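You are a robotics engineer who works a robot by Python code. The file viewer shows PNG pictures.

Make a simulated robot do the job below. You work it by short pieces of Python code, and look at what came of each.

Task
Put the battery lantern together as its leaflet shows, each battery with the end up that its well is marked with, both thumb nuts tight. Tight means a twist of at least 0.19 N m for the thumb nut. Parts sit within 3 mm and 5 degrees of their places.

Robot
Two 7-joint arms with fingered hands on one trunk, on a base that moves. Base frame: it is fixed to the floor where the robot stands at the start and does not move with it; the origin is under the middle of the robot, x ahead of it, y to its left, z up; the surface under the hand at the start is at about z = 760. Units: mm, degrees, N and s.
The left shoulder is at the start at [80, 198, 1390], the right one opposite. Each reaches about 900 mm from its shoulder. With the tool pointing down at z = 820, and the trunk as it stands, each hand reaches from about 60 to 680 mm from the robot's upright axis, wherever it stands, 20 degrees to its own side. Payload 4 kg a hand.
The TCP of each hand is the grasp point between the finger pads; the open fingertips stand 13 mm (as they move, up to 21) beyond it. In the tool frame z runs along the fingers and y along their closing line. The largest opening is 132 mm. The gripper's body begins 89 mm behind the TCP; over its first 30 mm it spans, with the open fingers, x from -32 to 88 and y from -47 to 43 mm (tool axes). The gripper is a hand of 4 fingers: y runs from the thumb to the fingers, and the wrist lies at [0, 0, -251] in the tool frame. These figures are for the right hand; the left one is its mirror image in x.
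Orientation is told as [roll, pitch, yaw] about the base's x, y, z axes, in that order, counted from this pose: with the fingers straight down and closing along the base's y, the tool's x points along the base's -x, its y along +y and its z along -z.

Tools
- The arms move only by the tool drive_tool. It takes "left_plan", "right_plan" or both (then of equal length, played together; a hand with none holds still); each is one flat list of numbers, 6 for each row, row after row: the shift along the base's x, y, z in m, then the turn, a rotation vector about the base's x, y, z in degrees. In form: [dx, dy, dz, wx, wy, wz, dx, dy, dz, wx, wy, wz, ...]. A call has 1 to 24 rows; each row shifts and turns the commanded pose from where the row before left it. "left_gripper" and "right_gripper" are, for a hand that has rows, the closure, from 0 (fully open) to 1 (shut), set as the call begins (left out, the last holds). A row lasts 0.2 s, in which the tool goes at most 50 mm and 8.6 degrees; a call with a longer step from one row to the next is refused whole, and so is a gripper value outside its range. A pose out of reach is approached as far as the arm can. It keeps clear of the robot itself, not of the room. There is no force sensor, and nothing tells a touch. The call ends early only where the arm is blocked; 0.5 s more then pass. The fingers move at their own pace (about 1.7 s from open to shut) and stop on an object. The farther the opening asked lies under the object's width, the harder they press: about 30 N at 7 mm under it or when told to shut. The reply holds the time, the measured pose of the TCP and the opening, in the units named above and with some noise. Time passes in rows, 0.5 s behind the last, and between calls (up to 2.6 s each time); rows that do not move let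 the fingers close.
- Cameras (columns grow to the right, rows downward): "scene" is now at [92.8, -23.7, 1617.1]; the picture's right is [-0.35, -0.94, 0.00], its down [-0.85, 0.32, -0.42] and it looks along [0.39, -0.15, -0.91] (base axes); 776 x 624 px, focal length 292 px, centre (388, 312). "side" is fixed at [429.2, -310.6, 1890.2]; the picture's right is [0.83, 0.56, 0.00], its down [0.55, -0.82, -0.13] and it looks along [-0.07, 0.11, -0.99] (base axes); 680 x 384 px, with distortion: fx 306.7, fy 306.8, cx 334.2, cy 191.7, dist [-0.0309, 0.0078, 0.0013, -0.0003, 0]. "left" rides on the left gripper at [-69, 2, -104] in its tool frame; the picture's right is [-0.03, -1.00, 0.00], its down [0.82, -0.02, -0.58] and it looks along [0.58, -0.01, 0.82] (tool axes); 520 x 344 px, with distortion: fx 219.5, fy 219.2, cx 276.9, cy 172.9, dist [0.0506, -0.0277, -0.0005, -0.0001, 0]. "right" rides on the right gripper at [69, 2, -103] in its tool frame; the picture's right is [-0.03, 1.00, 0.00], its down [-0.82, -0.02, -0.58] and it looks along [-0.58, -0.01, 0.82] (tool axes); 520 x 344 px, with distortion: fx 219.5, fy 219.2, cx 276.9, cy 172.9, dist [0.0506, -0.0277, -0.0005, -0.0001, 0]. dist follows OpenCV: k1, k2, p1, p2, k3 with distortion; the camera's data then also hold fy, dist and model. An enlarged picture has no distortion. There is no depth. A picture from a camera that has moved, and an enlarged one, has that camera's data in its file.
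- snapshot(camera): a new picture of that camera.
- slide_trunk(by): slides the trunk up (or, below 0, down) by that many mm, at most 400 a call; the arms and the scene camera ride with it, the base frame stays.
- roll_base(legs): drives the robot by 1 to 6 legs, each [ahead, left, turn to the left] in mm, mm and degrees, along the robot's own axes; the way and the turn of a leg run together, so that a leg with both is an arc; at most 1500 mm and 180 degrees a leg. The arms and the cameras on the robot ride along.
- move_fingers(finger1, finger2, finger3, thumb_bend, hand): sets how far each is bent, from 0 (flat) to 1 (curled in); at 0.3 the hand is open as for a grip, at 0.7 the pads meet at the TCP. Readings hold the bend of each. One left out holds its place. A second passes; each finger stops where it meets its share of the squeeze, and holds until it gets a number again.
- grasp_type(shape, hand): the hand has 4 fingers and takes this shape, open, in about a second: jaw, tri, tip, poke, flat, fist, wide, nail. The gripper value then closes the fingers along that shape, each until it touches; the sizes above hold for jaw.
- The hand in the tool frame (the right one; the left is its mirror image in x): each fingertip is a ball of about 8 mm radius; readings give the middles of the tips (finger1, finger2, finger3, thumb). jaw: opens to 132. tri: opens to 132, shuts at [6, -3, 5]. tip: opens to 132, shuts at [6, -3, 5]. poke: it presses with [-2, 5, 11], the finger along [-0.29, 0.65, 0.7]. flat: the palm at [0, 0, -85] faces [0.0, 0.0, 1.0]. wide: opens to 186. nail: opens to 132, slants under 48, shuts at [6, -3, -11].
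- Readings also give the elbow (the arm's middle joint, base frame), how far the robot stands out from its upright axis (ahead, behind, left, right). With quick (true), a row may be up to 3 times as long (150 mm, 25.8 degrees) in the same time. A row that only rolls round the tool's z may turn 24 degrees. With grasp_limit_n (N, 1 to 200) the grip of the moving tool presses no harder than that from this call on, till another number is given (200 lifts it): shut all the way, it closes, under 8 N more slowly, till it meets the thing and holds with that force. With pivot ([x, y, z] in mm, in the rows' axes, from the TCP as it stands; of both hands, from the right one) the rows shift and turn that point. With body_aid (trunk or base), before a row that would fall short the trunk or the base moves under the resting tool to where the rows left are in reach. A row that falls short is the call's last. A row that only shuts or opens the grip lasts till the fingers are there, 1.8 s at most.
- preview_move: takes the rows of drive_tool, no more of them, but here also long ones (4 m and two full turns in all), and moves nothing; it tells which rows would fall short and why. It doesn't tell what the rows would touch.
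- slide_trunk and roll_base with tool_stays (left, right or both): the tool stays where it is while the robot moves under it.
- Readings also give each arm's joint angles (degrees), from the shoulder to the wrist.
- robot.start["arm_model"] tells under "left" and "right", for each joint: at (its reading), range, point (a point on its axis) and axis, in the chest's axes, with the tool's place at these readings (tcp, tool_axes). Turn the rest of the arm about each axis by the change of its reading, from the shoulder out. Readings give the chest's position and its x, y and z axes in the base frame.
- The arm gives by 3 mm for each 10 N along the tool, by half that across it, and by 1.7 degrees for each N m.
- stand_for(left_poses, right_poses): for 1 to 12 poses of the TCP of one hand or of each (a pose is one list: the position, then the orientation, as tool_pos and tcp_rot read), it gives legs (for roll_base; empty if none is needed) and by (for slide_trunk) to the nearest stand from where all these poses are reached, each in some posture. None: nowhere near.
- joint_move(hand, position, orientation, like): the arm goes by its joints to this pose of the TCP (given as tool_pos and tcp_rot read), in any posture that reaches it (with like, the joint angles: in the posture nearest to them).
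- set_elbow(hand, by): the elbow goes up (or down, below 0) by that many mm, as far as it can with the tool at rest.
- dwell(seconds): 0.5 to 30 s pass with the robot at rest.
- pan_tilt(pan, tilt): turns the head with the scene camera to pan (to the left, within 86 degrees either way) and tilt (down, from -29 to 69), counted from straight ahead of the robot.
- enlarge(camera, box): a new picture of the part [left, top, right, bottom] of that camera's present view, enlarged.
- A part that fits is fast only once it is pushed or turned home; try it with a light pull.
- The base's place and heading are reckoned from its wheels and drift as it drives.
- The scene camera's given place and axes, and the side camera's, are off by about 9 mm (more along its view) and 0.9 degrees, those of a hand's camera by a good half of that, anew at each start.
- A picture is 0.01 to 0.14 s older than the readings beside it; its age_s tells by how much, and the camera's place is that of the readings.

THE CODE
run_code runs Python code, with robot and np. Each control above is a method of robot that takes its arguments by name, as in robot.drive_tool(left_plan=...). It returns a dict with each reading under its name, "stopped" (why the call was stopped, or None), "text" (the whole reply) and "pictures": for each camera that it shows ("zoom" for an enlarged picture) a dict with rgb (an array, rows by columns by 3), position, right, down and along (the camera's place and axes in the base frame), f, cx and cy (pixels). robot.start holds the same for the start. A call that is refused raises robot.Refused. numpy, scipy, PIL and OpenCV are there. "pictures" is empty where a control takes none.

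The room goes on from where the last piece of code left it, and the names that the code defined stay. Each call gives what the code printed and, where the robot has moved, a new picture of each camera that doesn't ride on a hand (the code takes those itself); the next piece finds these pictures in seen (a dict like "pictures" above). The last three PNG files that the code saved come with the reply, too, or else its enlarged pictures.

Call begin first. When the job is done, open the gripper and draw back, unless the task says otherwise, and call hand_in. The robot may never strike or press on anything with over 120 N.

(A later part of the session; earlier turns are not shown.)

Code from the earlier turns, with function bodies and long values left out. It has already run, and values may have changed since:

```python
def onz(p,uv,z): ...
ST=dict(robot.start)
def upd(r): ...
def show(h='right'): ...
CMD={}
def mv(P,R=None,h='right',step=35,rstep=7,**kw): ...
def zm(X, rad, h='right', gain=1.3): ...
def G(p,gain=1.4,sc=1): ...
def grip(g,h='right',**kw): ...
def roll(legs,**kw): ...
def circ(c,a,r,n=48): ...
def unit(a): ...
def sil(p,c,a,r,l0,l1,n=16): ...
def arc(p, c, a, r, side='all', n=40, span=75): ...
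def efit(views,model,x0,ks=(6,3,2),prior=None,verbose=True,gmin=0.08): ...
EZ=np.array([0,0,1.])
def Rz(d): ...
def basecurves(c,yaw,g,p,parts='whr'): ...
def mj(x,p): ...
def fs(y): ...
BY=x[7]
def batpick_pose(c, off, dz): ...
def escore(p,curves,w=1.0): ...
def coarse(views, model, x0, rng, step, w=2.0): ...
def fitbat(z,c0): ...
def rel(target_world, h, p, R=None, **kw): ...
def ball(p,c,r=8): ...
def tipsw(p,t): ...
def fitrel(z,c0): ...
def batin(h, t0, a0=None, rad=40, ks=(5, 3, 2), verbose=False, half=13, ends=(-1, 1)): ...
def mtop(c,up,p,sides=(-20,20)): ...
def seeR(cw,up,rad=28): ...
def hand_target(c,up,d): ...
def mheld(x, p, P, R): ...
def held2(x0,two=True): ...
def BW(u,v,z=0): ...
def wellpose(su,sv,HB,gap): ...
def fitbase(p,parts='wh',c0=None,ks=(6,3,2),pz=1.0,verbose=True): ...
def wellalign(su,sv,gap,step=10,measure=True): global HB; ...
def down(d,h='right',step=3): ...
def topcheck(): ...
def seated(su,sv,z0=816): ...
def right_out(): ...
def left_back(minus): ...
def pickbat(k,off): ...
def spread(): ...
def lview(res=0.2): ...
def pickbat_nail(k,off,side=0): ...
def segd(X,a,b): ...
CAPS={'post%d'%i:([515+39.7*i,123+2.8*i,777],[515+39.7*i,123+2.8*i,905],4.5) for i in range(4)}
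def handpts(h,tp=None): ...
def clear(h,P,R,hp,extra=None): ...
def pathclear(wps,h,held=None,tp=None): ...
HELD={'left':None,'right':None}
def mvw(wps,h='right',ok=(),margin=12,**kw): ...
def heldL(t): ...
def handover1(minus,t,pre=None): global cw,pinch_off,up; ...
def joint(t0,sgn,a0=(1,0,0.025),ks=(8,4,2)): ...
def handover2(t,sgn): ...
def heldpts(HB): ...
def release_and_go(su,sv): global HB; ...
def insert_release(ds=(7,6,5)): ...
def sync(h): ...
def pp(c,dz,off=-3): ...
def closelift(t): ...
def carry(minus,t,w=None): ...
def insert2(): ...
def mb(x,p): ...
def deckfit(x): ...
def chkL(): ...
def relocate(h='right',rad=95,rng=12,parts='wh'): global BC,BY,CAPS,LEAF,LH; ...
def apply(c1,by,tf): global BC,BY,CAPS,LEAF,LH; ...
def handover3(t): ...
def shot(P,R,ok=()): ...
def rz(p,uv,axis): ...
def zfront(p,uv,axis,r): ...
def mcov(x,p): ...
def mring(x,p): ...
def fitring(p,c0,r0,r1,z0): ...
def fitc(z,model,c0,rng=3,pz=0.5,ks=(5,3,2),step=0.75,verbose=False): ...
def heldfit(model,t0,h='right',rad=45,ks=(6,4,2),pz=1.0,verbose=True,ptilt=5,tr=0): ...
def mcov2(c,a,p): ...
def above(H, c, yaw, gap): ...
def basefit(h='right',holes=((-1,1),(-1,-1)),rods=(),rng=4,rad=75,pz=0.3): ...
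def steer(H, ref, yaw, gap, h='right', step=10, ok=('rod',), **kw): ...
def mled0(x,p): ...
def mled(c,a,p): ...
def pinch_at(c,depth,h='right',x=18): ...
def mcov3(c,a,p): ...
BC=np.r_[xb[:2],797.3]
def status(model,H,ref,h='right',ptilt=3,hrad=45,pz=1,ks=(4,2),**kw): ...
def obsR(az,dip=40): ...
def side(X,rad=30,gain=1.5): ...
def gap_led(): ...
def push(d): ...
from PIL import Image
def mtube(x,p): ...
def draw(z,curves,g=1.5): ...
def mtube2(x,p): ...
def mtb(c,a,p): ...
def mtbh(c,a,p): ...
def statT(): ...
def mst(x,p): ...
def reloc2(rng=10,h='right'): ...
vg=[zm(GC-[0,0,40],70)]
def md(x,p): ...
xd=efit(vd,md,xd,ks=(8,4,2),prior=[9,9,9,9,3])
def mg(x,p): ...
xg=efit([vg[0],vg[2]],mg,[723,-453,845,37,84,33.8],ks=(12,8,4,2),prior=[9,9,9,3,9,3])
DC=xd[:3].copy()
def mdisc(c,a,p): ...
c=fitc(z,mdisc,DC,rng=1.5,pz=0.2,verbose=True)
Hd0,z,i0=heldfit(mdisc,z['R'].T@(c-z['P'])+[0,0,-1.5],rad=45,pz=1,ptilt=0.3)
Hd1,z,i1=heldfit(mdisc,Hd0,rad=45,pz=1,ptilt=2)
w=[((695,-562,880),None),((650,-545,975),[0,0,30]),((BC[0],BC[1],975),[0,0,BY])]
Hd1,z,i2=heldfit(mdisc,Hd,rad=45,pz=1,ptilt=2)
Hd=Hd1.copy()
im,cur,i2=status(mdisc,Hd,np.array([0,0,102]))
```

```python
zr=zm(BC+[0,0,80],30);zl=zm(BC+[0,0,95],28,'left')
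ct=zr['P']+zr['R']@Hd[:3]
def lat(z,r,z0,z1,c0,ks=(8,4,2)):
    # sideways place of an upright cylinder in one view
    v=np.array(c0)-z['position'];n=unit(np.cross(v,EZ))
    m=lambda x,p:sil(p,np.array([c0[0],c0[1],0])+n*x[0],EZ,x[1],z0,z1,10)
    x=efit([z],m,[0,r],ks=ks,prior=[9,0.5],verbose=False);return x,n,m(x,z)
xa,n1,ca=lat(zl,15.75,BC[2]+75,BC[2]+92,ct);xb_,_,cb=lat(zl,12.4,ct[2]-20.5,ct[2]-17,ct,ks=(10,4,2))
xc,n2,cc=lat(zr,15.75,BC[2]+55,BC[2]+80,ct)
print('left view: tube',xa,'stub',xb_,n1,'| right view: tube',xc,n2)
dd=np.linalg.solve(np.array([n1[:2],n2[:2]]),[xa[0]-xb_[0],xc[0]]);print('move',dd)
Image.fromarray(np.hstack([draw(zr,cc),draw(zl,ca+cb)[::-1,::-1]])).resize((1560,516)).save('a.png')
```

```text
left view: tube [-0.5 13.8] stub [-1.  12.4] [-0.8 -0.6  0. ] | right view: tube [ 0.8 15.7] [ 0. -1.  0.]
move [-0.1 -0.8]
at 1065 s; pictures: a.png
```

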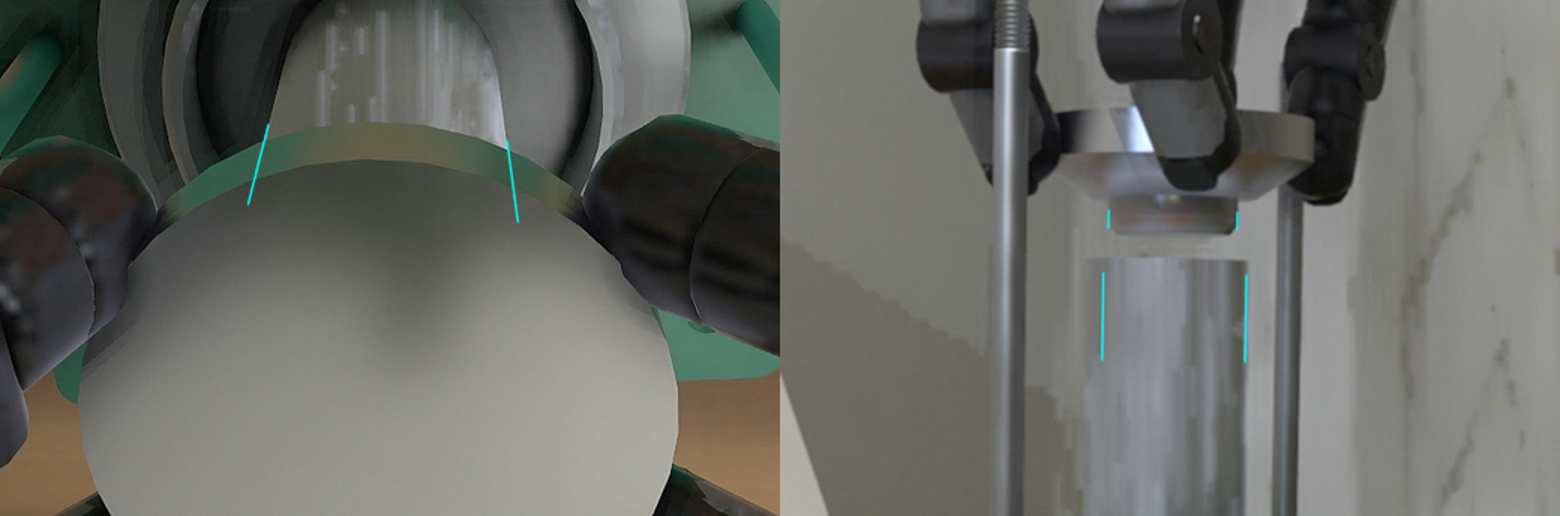

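```python
mv(CMD['right'][0]+[1.8,-0.4,-2.5]);upd(robot.dwell(seconds=0.5))
ims=[side(BC+[0,0,98],28)]
for d in(4,4):
    down(d);im,cur,i2=status(mdisc,Hd,np.array([0,0,109]));ims.append(side(BC+[0,0,98],28))
Image.fromarray(np.hstack(ims)).save('a.png')
```

```text
rel. seat [ 1.9 -0.3  5.5] in-hand change [-0.2 -0.1  0.2 -0.7 -0.3] cmd-meas [-1.7  0.8  0.1]
rel. seat [ 2.  -0.5  2.1] in-hand change [-0.1 -0.1  0.1 -0.4 -0.5] cmd-meas [-1.4  0.1 -0.8]
at 1069 s; pictures: scene, side, a.png
```

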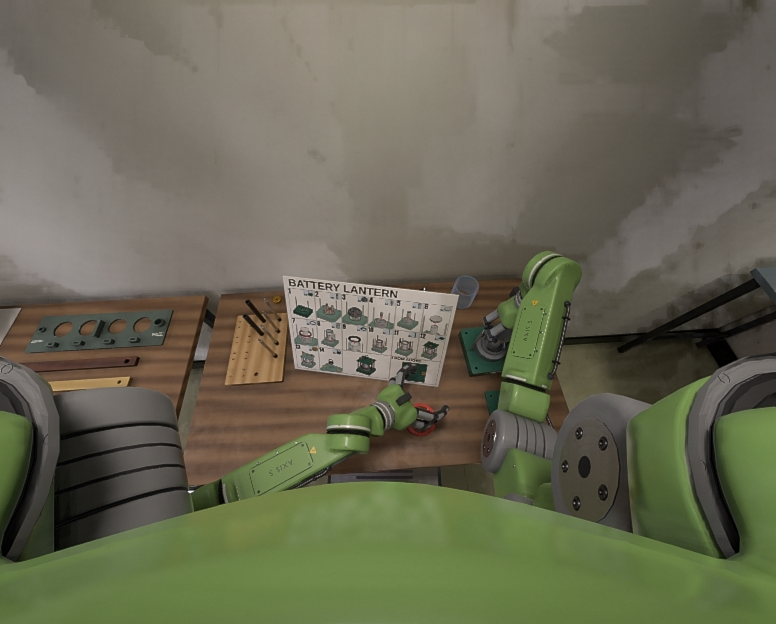

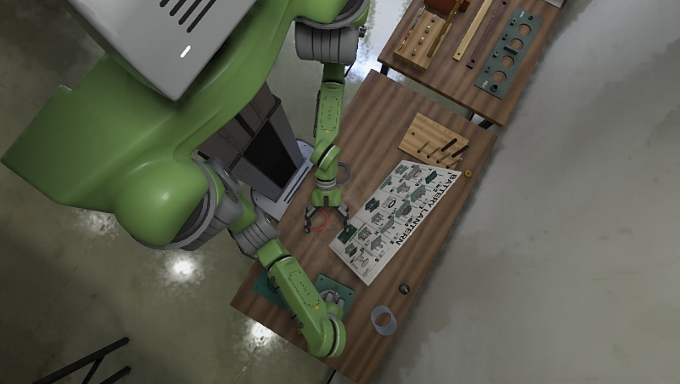

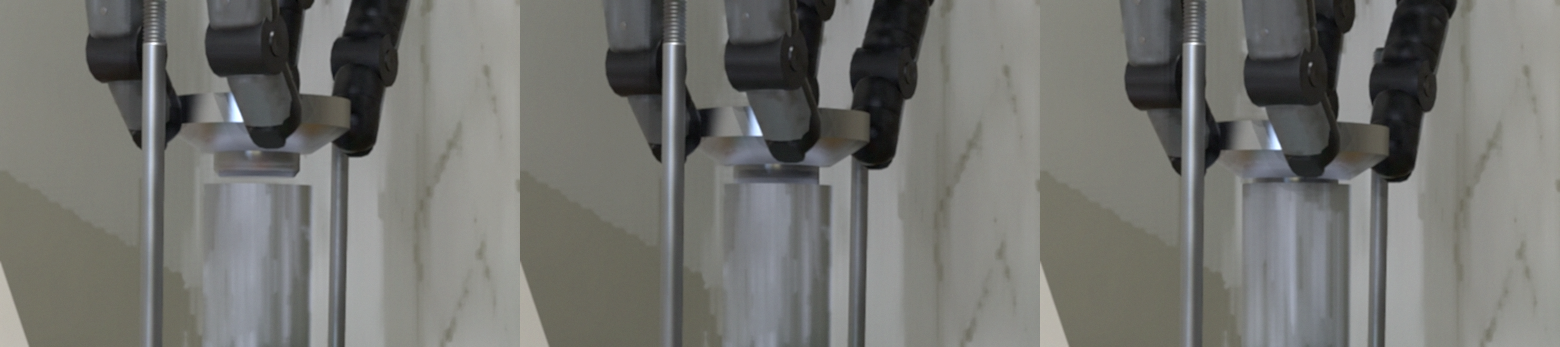

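```python
mv(CMD['right'][0]+[-0.6,0,0])
down(2.5);im,cur,i2=status(mdisc,Hd,np.array([0,0,109]));ims=[side(BC+[0,0,98],28)]
grip(0.55);upd(robot.dwell(seconds=1));show('right');HELD['right']=None
mv(CMD['right'][0]+[0,0,35],step=8);upd(robot.dwell(seconds=0.5))
ims.append(side(BC+[0,0,98],28));zr=zm(BC+[0,0,70],60);ims.append(G(zr,1.4))
Image.fromarray(np.hstack(ims)).save('a.png')
zl=zm(BC+[0,0,65],60,'left')
def mcv(x,p):
    c=np.array([x[0],x[1],x[2]])
    return sil(p,c,EZ,x[3],6,18,8)+sil(p,c,EZ,x[4],26,33,8)+sil(p,c,EZ,27,103,107,6)+[arc(p,c+[0,0,x[5]],EZ,27,'near',span=60),arc(p,c+[0,0,38.2],EZ,x[4]-2,'near',span=50)]
xs=efit([zl],mcv,np.r_[BC,44,31.5,109],ks=(8,4,2),prior=[3,3,3,3,3,5]);print(xs-np.r_[BC,0,0,0])
Image.fromarray(draw(zl,mcv(xs,zl))[::-1,::-1]).resize((1560,1032)).save('b.png')
```

```text
rel. seat [ 1.   0.2 -0. ] in-hand change [-0.1 -0.  -0.1 -0.2 -0.3] cmd-meas [-2.  -0.3 -1.1]
right pos [ 537.1 -506.6  905.3] rot [0.  0.  7.4] open 58.8 q [ 18.8 -25.8  57.5  76.3 127.5 138.   11.3] t 1073.3
fit [ 537.51 -506.79  797.74   43.77   32.76  109.24] med 0.26 ok 0.98
[  0.9  -0.2   0.4  43.8  32.8 109.2]
at 1075 s; pictures: scene, side, a.png, b.png
```

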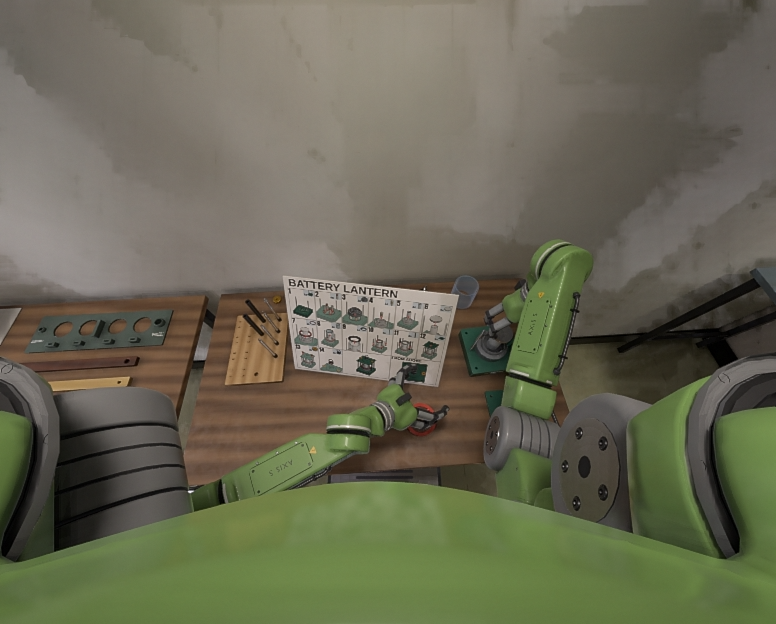

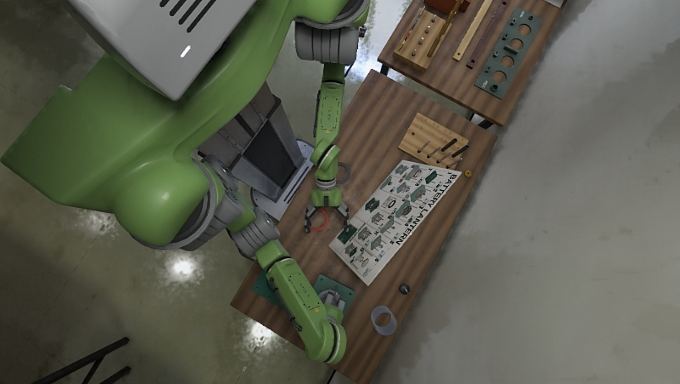

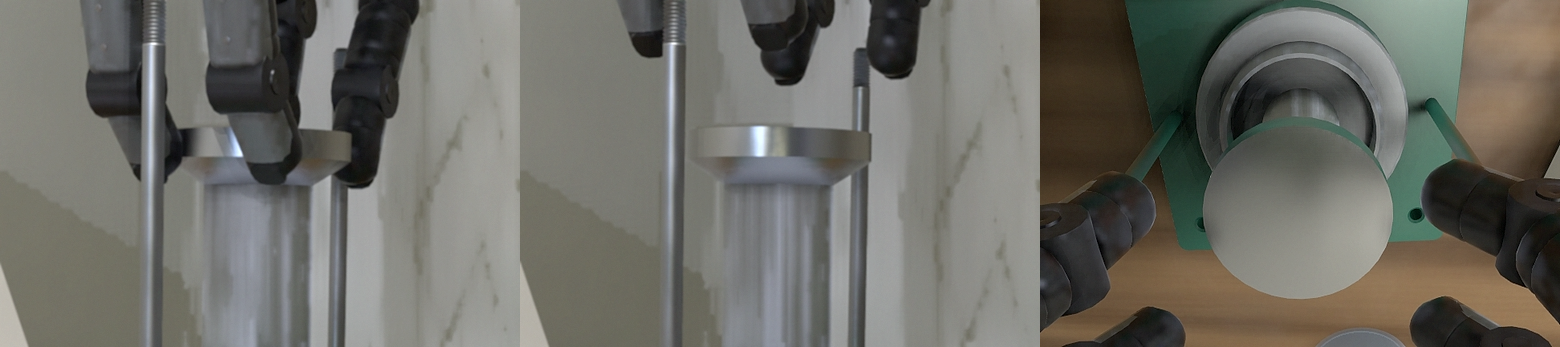

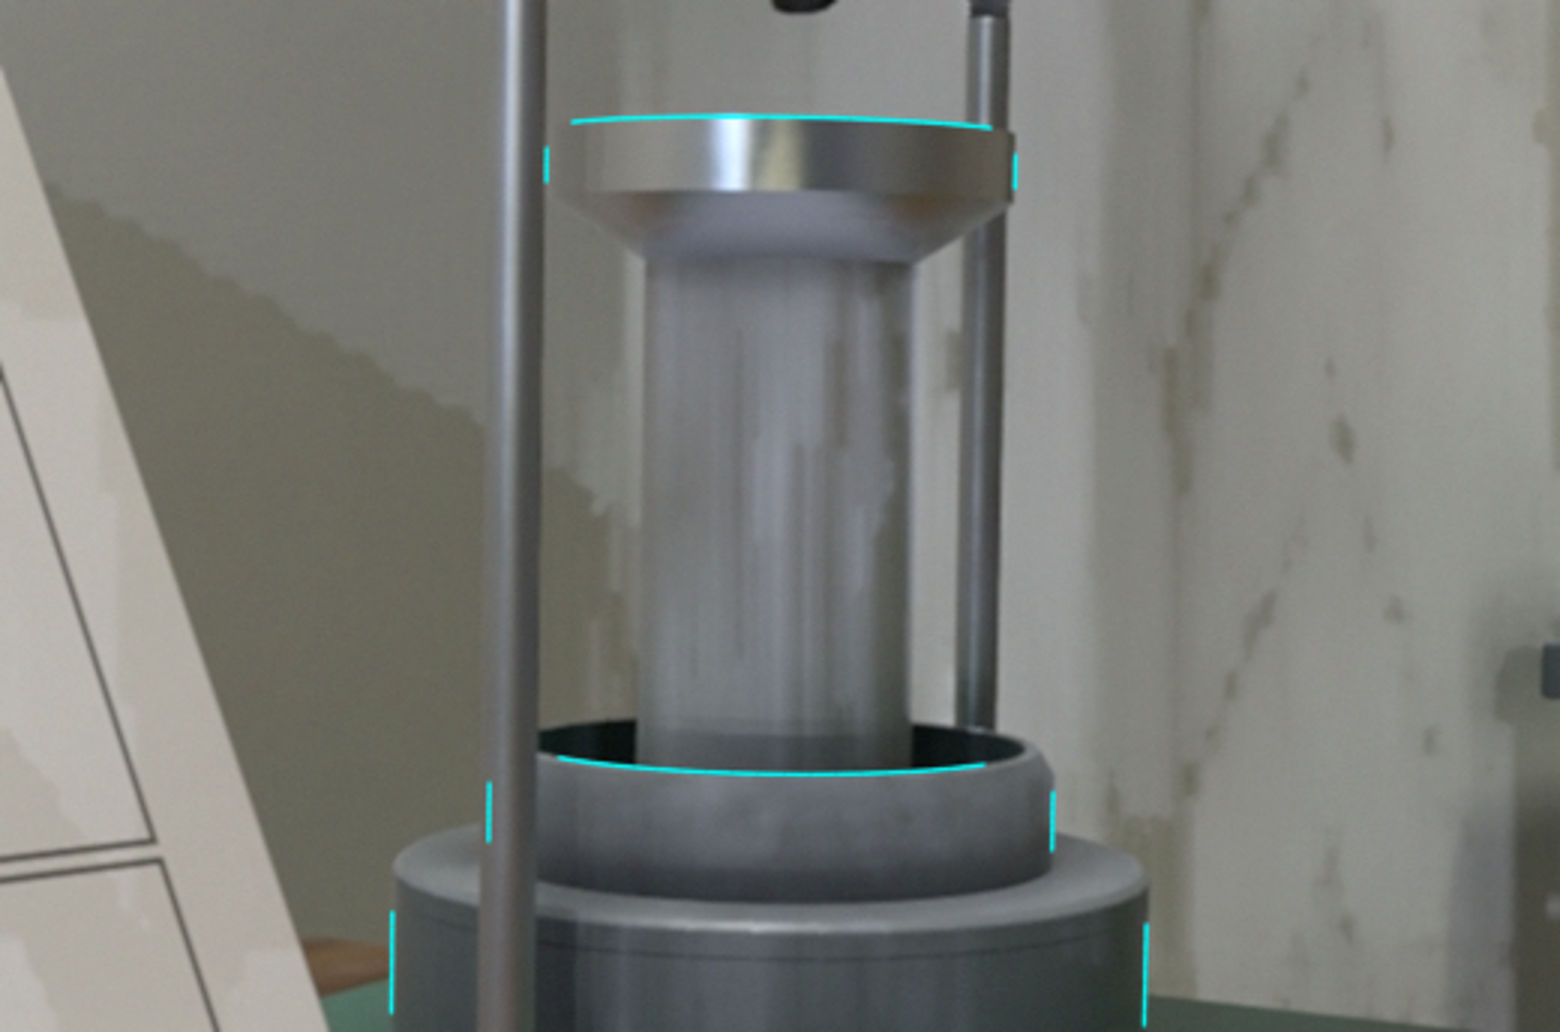

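```python
mvw([(CMD['right'][0]*[1,1,0]+[0,0,970],[0,0,BY])],ok=('rod',),step=15)
d=np.array([-147,199,0])
for h in('left','right'):
    print(h,{k:round(v) for k,v in pathclear([(CMD[h][0]+d,None)],h).items() if v<90})
roll([[-147,199,0]])
show('left');show('right')
grip(0.25)
RC_=np.array([346,-298,769.])
mvw([((350,-300,860),[0,0,-20])],step=20);upd(robot.dwell(seconds=0.5));show('right')
zr=zm(RC_,60);zl=zm(RC_,45,'left')
Image.fromarray(np.hstack([G(zr,1.3),G(zl,1.3)[::-1,::-1]])).resize((1560,516)).save('a.png')
```

```text
left {'leaflet': 55, 'table': 89}
right {'leaflet': 34, 'rod+1': 18, 'rod-1': 29}
base [ 127.4 -198.9    0.2] -> [-14.8, -1.1, 0.4] None
left pos [ 248.2 -102.4  875.8] rot [  0.1  51.8 125.1] open 104.6 q [-62.1 -47.9  27.2 106.6   1.  -40.  -67.7] t 1079.6
right pos [ 397.7 -313.2  970.7] rot [ 0.  -0.1  7.7] open 58.8 q [ 18.9 -30.7  73.6  71.5 116.5 152.    0.2] t 1079.6
right pos [ 348.6 -299.   861.3] rot [  0.    0.1 -20. ] open 97.2 q [ 19.3 -30.6  46.4  87.6 132.9 130.1  43.9] t 1083.1
at 1083 s; pictures: scene, side, a.png
```

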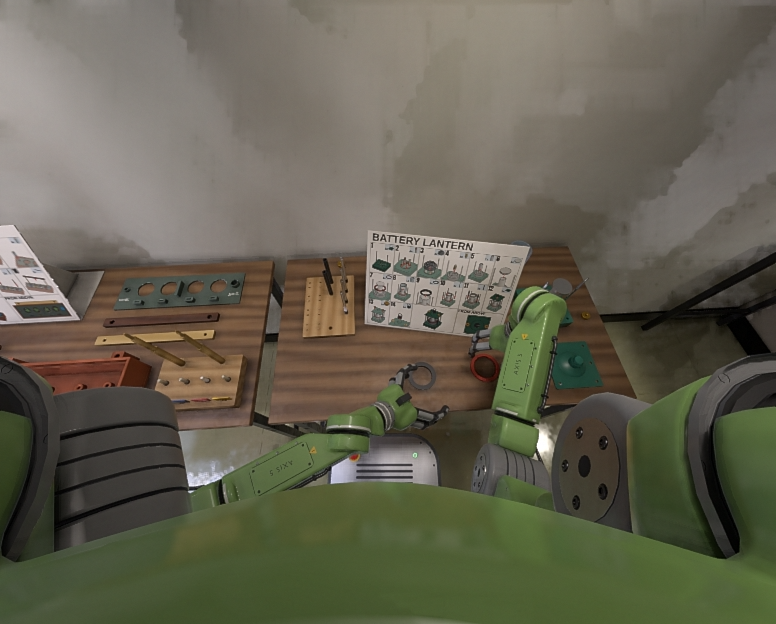

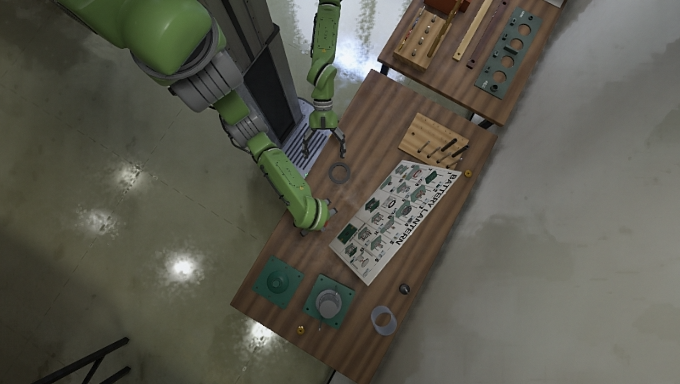

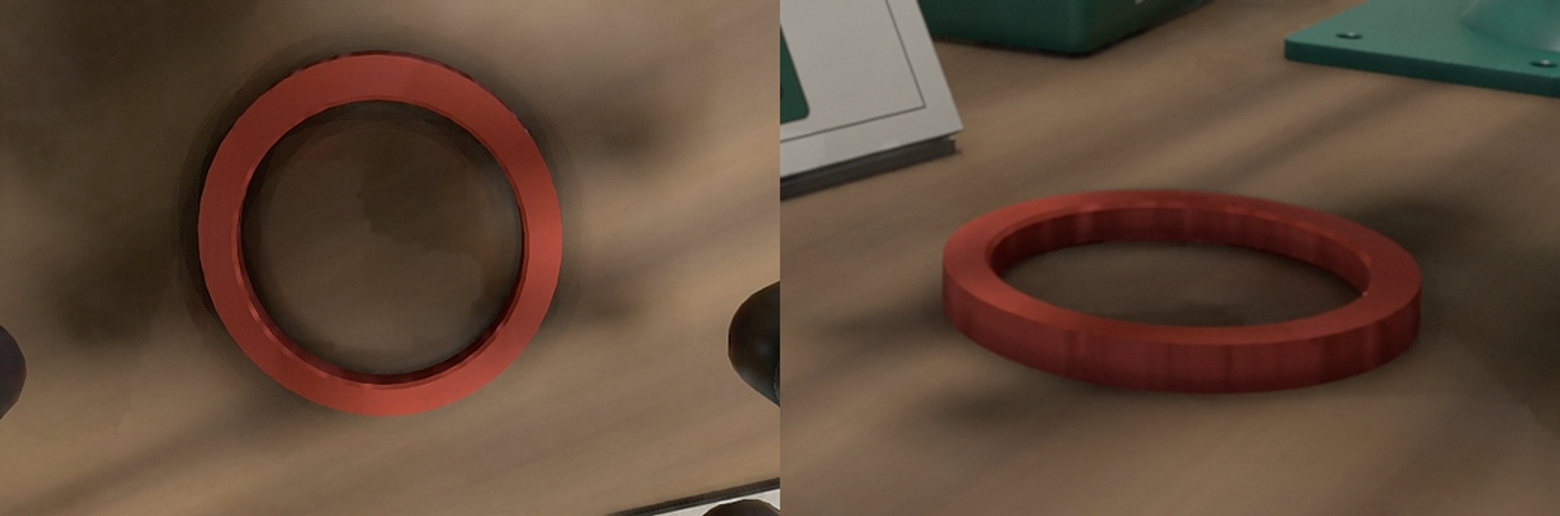

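```python
def mr(x,p):
    c=np.array(x[:3])
    if p['position'][2]>930: return [circ(c,EZ,x[3]),arc(p,c,EZ,x[5],'near',span=60)]
    return [circ(c,EZ,x[3]),arc(p,c-[0,0,x[4]],EZ,x[3],'near',span=70)]
r0=onz(zr,(381/1.5,235/1.5),769);print(r0)
xr=efit([zr,zl],mr,np.r_[r0,41.5,8,33.3],ks=(12,6,3,2),prior=[9,9,9,3,3,3])
a_=np.hstack([draw(zr,mr(xr,zr)),draw(zl,mr(xr,zl))[::-1,::-1]])
RC_=xr[:3].copy();RO,RT,RI=xr[3:]
def mred(c,a,p): return [arc(p,c,a,RO,'far',span=35),arc(p,c,a,RI,'near',span=70),arc(p,c-unit(a)*RT,a,RI,'far',span=60),arc(p,c-unit(a)*RT,a,RO,'near',span=30),arc(p,c,a,RO,'near',span=30)]
mvw([(CMD['right'][0]+np.array([RC_[0],RC_[1],790])-zr['P'],None)],step=15);upd(robot.dwell(seconds=0.5));show('right')
z=zm(RC_,60);c=fitc(z,mred,RC_,rng=1.5,pz=0.2,verbose=True);print(c-z['P'])
Image.fromarray(np.vstack([a_,np.hstack([draw(z,mred(c,EZ,z)),side(RC_,50)])])).resize((1560,1032)).save('a.png')
```

```text
[ 340.9 -297.6  769. ]
fit [ 344.85 -298.94  769.42   41.56    7.86   40.5 ] med 0.15 ok 0.77
right pos [ 344.  -300.   789.7] rot [  0.    0.1 -20. ] open 97.2 q [ 19.7 -25.7  34.7  83.8 142.6 113.6  53.2] t 1085.0
fit [ 344.06 -300.16  770.66] med 0.36 ok 0.88
[ -0.5   0.1 -18.5]
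at 1085 s; pictures: scene, side, a.png
```

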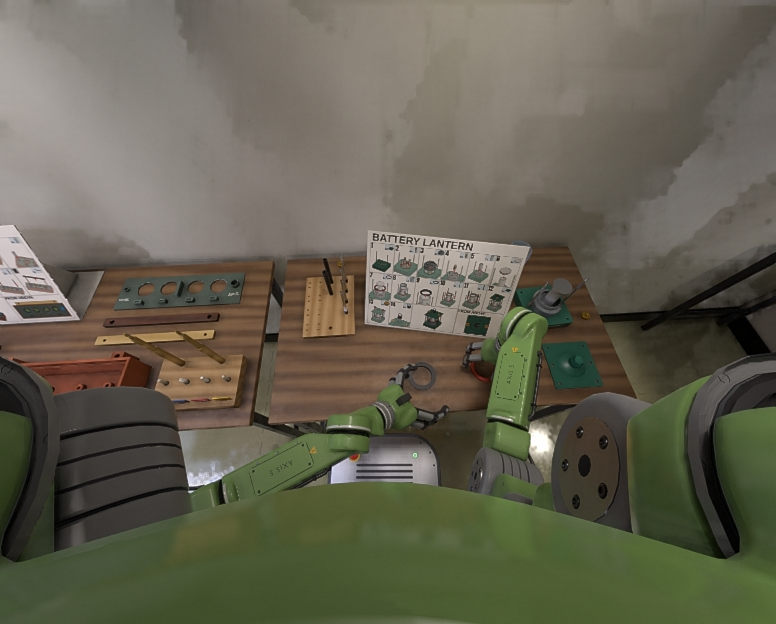

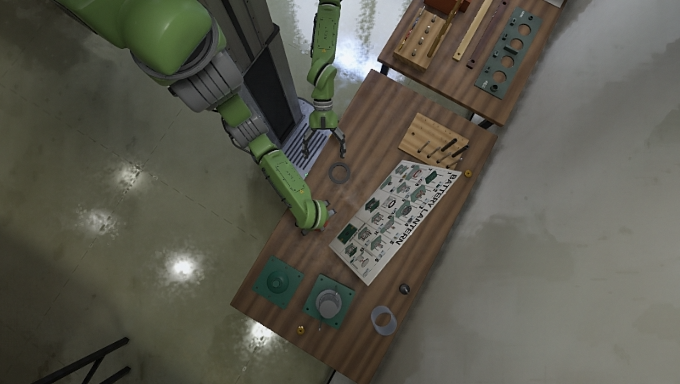

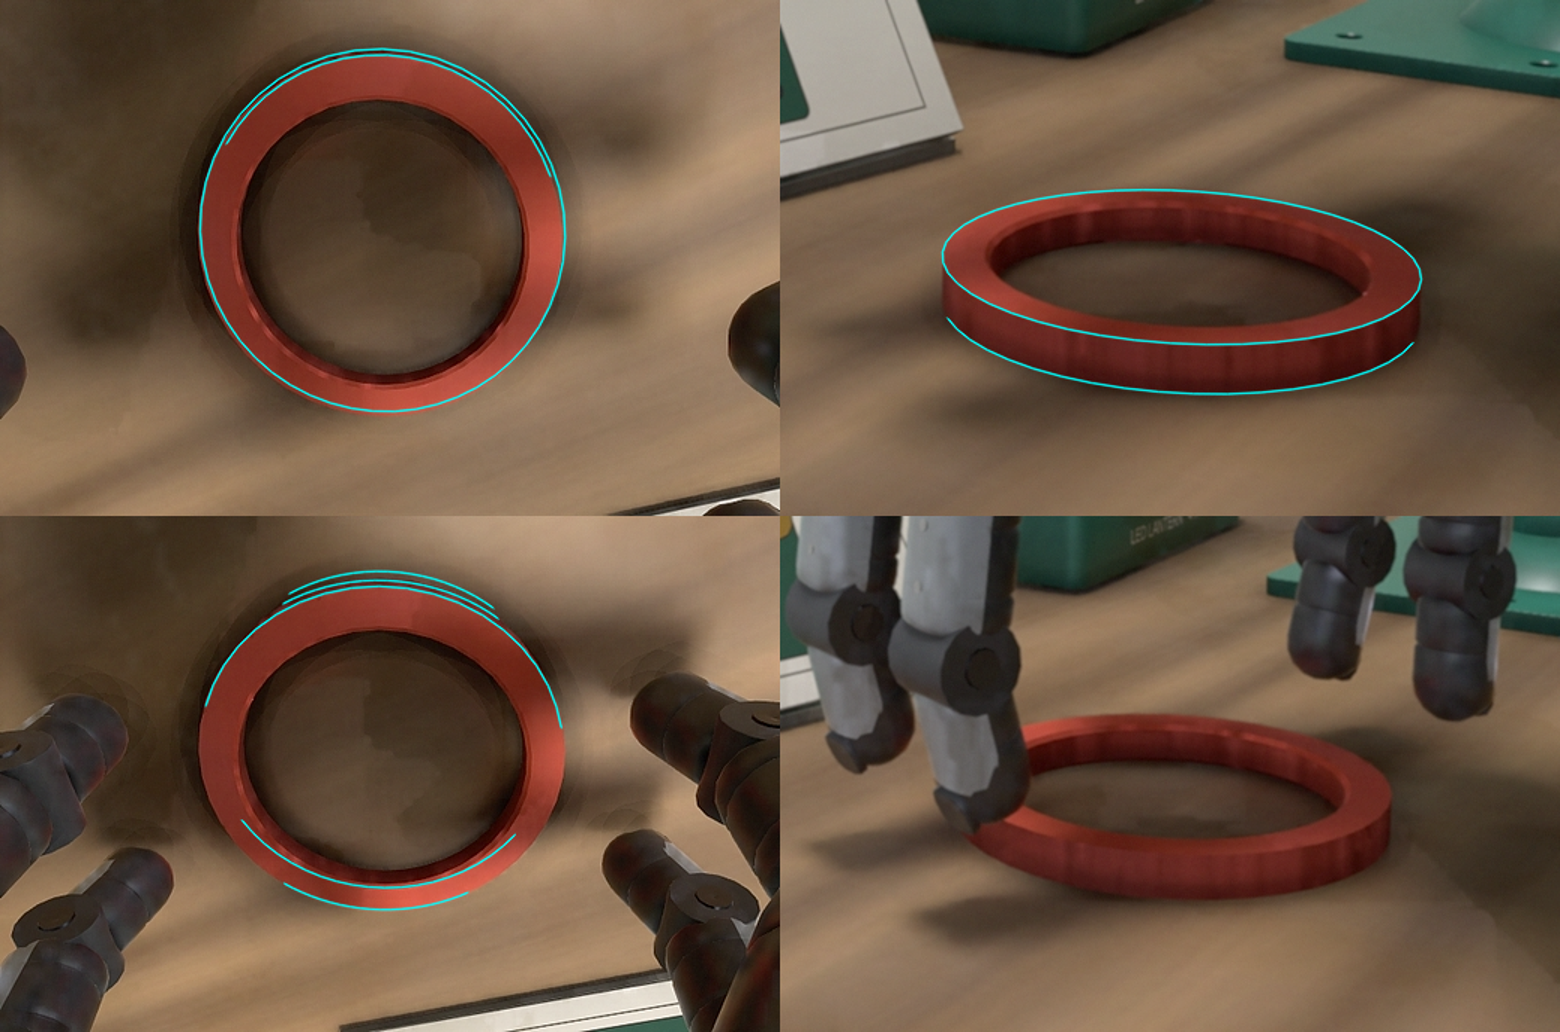

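```python
def mr2(x,p):
    c=np.array(x[:3]);return [circ(c,EZ,41.5),arc(p,c-[0,0,1],EZ,x[3],'near',span=60),arc(p,c-[0,0,7],EZ,x[3],'far',span=50)]
xr2=efit([z],mr2,np.r_[c,33.3],ks=(6,3,2),prior=[9,9,1,3]);RI=xr2[3];RO=41.5
def mred(c,a,p): 
    a=unit(a);return [arc(p,c,a,RO,'far',span=25),arc(p,c-a,a,RI,'near',span=70),arc(p,c-a*7,a,RI,'far',span=60),arc(p,c-a*8,a,RO,'near',span=25)]
c=xr2[:3]
grip(0.34);upd(robot.dwell(seconds=0.5));print(ST['right_fingertips'])
z=zm(RC_,60);c=fitc(z,mred,c,rng=0,pz=0.5,verbose=True);print(c-z['P'])
rel([c[0],c[1],c[2]+7.5],'right',z,step=5);upd(robot.dwell(seconds=0.5))
ims=[]
for d in(0,1.5,1.5):
    if d:down(d)
    z=zm(RC_,60);c=fitc(z,mred,c,rng=0,pz=1);print(c-z['P'],z['P'],CMD['right'][0]-z['P']);ims.append(side(RC_+[0,0,5],50))
Image.fromarray(np.vstack([np.hstack([draw(z,mred(c,EZ,z)),ims[0]]),np.hstack(ims[1:])])).resize((1560,1032)).save('a.png')
```

```text
fit [ 345.38 -300.75  769.36   33.06] med 0.14 ok 0.99
[[18.4, 51.3, 5.0], [-18.7, 51.5, 4.8], [-18.3, -52.9, 4.9], [18.3, -51.2, 5.4]]
fit [ 345.46 -300.84  769.33] med 0.16 ok 1.0
[  0.9  -0.6 -19.8]
[ 0.2 -0.3 -7.7] [ 345.5 -300.   776.6] [ 0.7 -0.4  0.2]
[-0.2 -0.2 -6.4] [ 345.9 -300.2  775.5] [ 0.2 -0.3 -0.3]
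[ 0.  -0.2 -5.4] [ 345.4 -300.3  774.6] [ 0.7 -0.1 -0.9]
at 1090 s; pictures: scene, side, a.png
```

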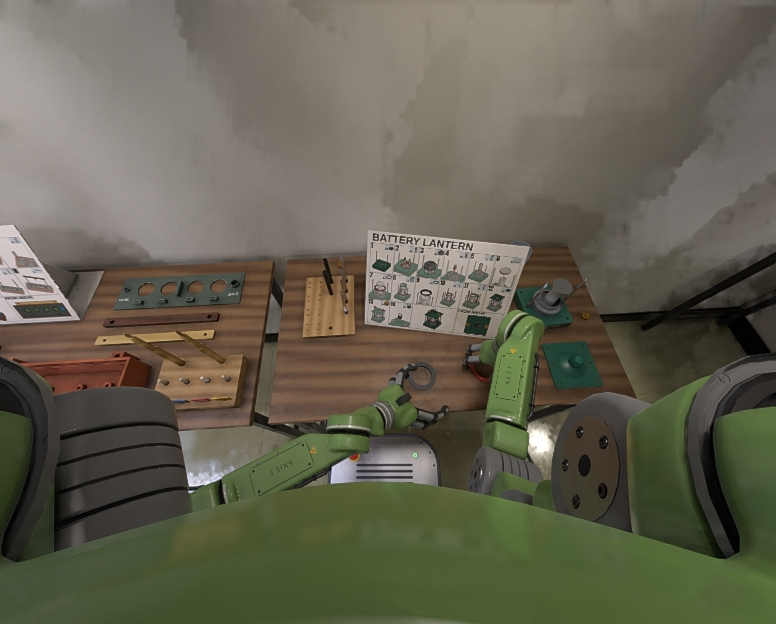

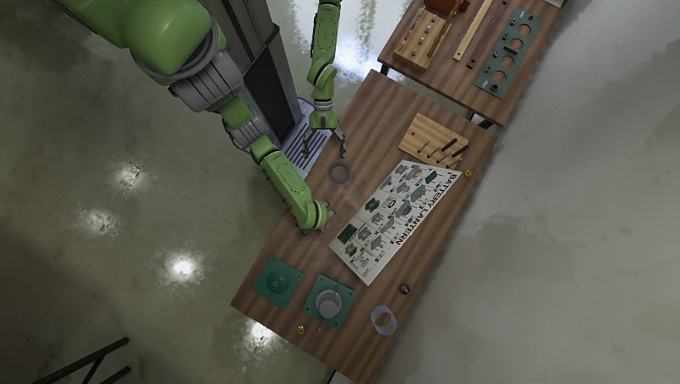

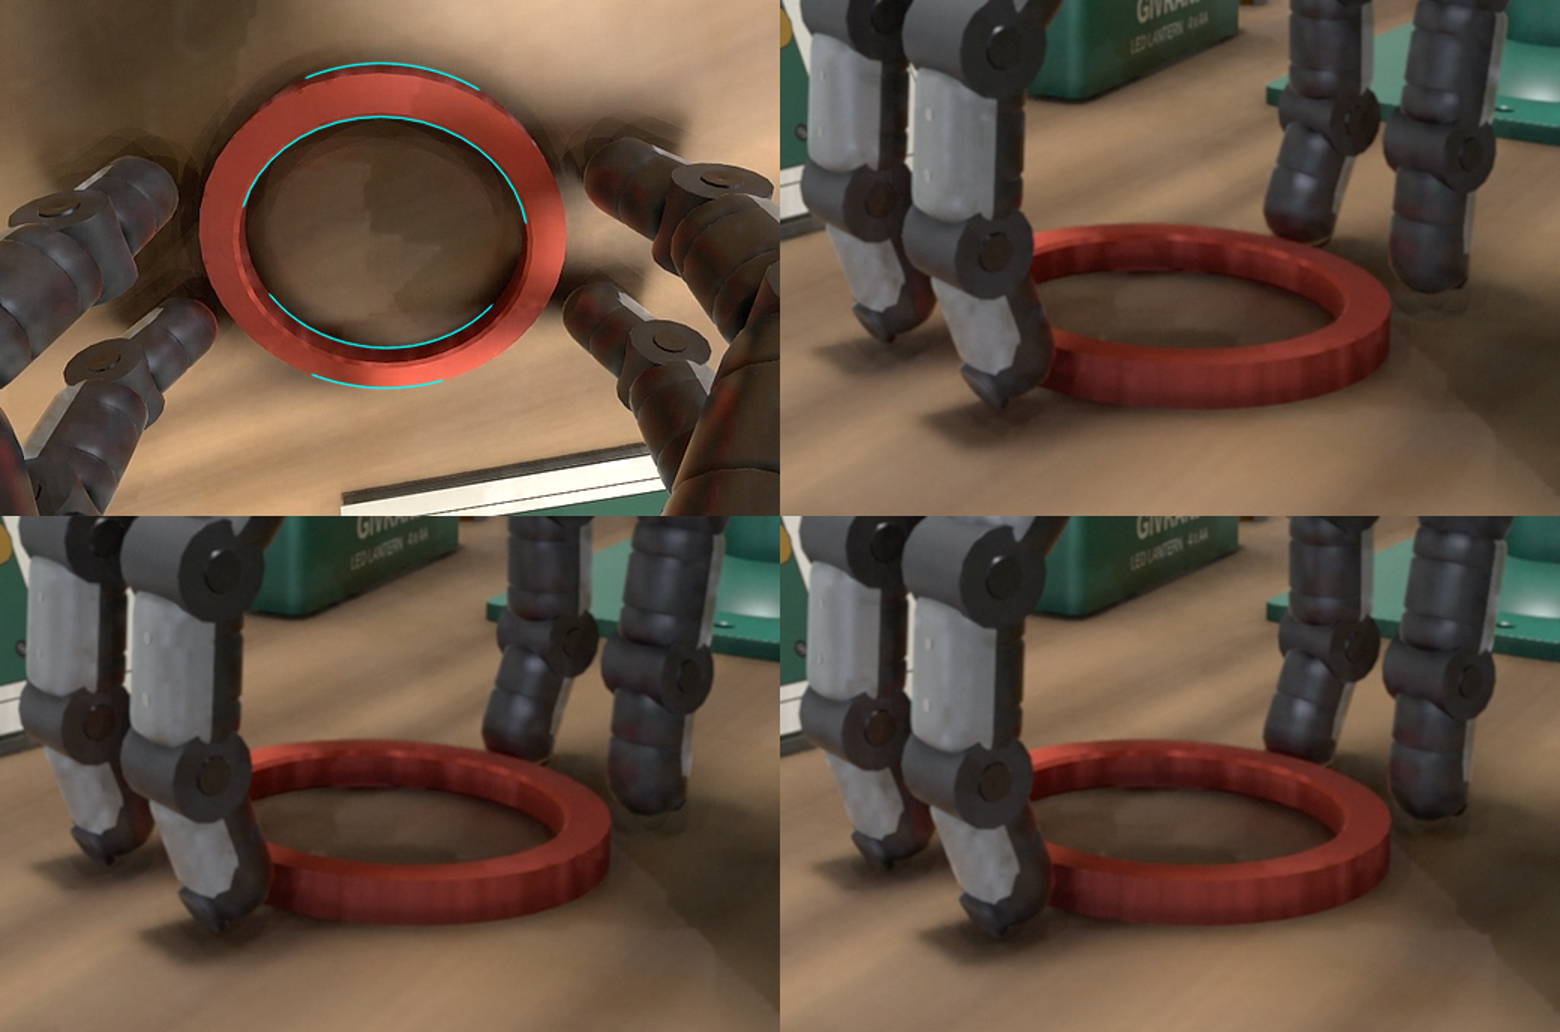

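```python
Hr0,z,i0=heldfit(mred,z['R'].T@(c-z['P']),rad=60,pz=1,ptilt=0.3)
grip(1.0,grasp_limit_n=7);upd(robot.dwell(seconds=1.5));print(ST['right_fingertips'],ST['right_opening'])
Hr1,z,i1=heldfit(mred,Hr0,rad=60,pz=1,ptilt=2)
mv(CMD['right'][0]+[0,0,12],step=3);upd(robot.dwell(seconds=1))
Hr,z,i2=heldfit(mred,Hr1,rad=60,pz=2,ptilt=2);print(ST['right_fingertips'])
Image.fromarray(np.hstack([G(z,1.3),side(RC_+[0,0,10],50)])).resize((1560,516)).save('a.png')
```

```text
held [-0.1  -0.2   5.44  0.1  -0.01] 1.42
[[18.8, 42.3, 4.2], [-18.0, 43.0, 4.9], [-17.6, -44.1, 4.8], [19.1, -44.0, 5.6]] 70.6
held [-0.03 -0.77  5.74  0.21  0.17] 1.44
held [-0.04 -0.78  6.06  0.11 -0.04] 1.57
[[18.8, 42.3, 4.2], [-18.0, 43.0, 4.9], [-17.6, -44.1, 4.8], [19.1, -44.0, 5.6]]
at 1095 s; pictures: scene, side, a.png
```

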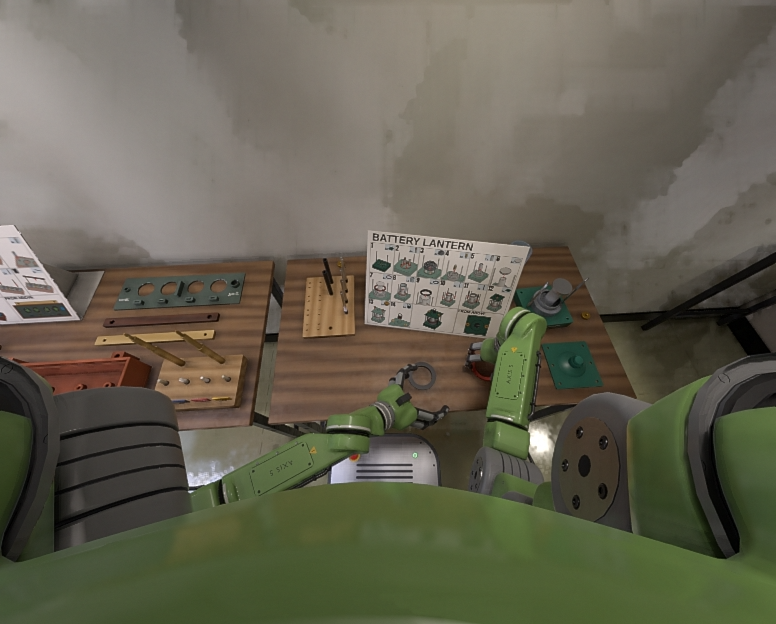

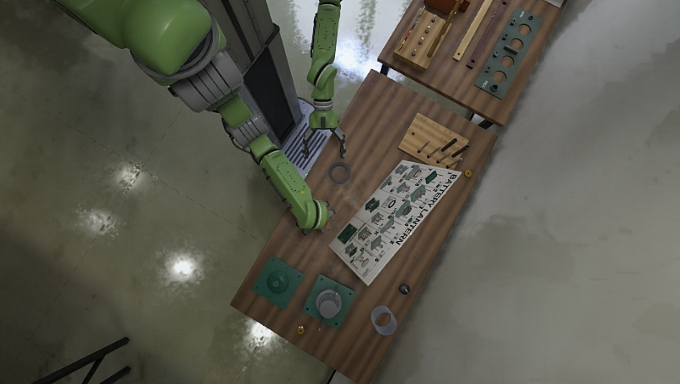

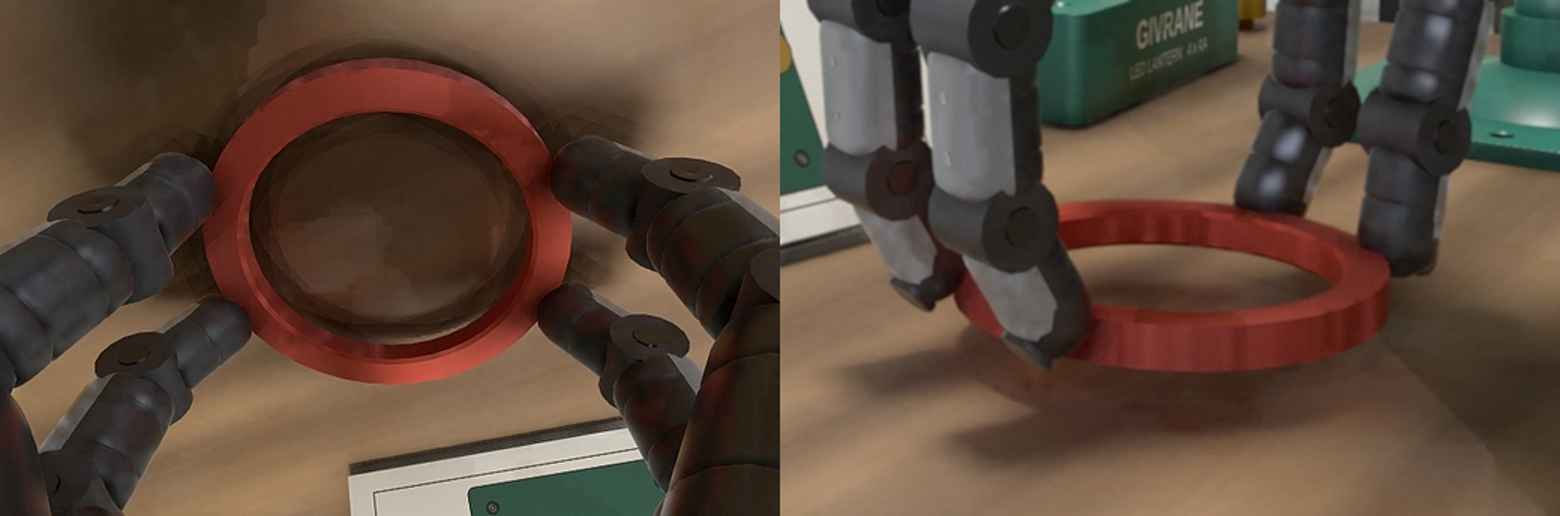

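```python
upd(robot.dwell(seconds=5));H2,z,i2=heldfit(mred,Hr,rad=60,pz=2,ptilt=2)
assert abs(H2[2]-Hr[2])<0.4
HELD['right']=np.array([[38*np.cos(t),38*np.sin(t),10,5] for t in np.linspace(0,6.28,16)])
mvw([((350,-302,860),None),((395,-313,975),[0,0,BY])],step=15);upd(robot.dwell(seconds=0.5))
H2,z,i2=heldfit(mred,Hr,rad=60,pz=2,ptilt=2)
d=np.array([145,-198,0])
for h in('left','right'):
    print(h,{k:round(v) for k,v in pathclear([(CMD[h][0]+d,None)],h,HELD[h]).items() if v<90})
assert abs(H2[2]-Hr[2])<0.6
roll([[145,-198,0]]);show('right')
H2,z,i2=heldfit(mred,Hr,rad=60,pz=2,ptilt=2)
c1,by,tf,im=reloc2()
Image.fromarray(np.hstack([im,side(BC+[0,0,110],90)])).resize((1560,516)).save('a.png')
```

```text
held [-0.08 -0.75  6.11  0.2  -0.03] 1.52
held [-0.02 -0.98  6.77  0.68 -0.09] 1.84
left {'leaflet': 47, 'table': 89}
right {'leaflet': 32, 'rod+1': 22, 'rod-1': 26}
Traceback (most recent call last):
  File "code160", line 9, in <module>
    assert abs(H2[2]-Hr[2])<0.6
           ^^^^^^^^^^^^^^^^^^^^
AssertionError
at 1104 s; pictures: scene, side, 2438_zoom.png, 2444_zoom.png
```

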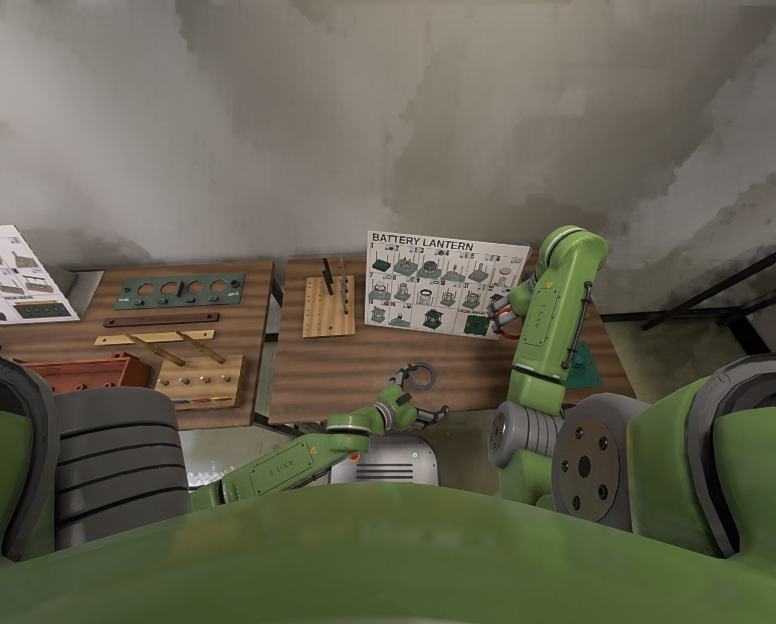

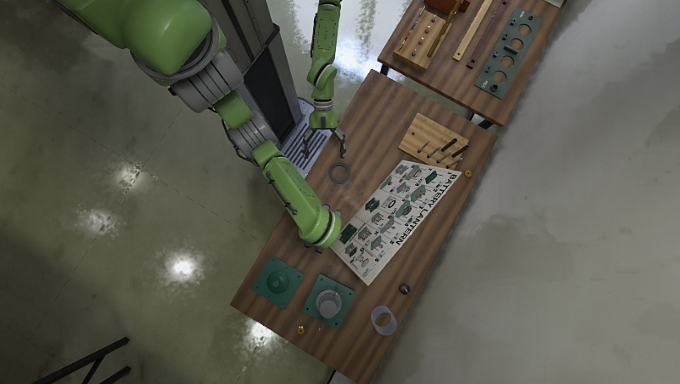

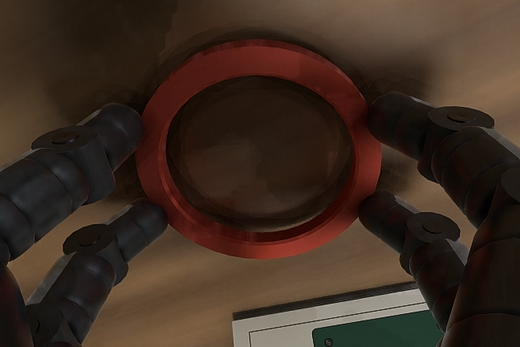

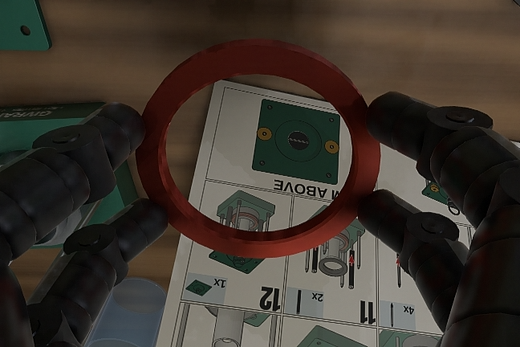

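```python
upd(robot.dwell(seconds=2));H3,z,i2=heldfit(mred,H2,rad=60,pz=2,ptilt=2);print(ST['right_fingertips'])
assert abs(H3[2]-H2[2])<0.3
roll([[145,-198,0]]);show('right')
H2,z,i2=heldfit(mred,H3,rad=60,pz=2,ptilt=2)
c1,by,tf,im=reloc2()
Image.fromarray(np.hstack([im,side(BC+[0,0,110],90)])).resize((1560,516)).save('a.png')
```

```text
held [-0.02 -0.94  6.82  0.63 -0.01] 1.87
[[18.8, 42.3, 4.2], [-18.4, 42.5, 5.1], [-17.6, -44.1, 4.8], [19.1, -44.0, 5.6]]
base [-14.8  -1.1   0.4] -> [130.6, -192.9, 0.6] None
right pos [ 540.2 -502.9  975.2] rot [0.  0.  7.7] open 70.2 q [ 19.  -31.6  75.1  71.1 115.9 152.6  -0.1] t 1109.3
held [-0.02 -1.    6.8   0.19 -0.12] 1.73
fit [ 540.03 -503.24  797.31    8.11] med 0.26 ok 0.93
shift [3.4 3.4 0. ] 0.59
at 1109 s; pictures: scene, side, a.png
```

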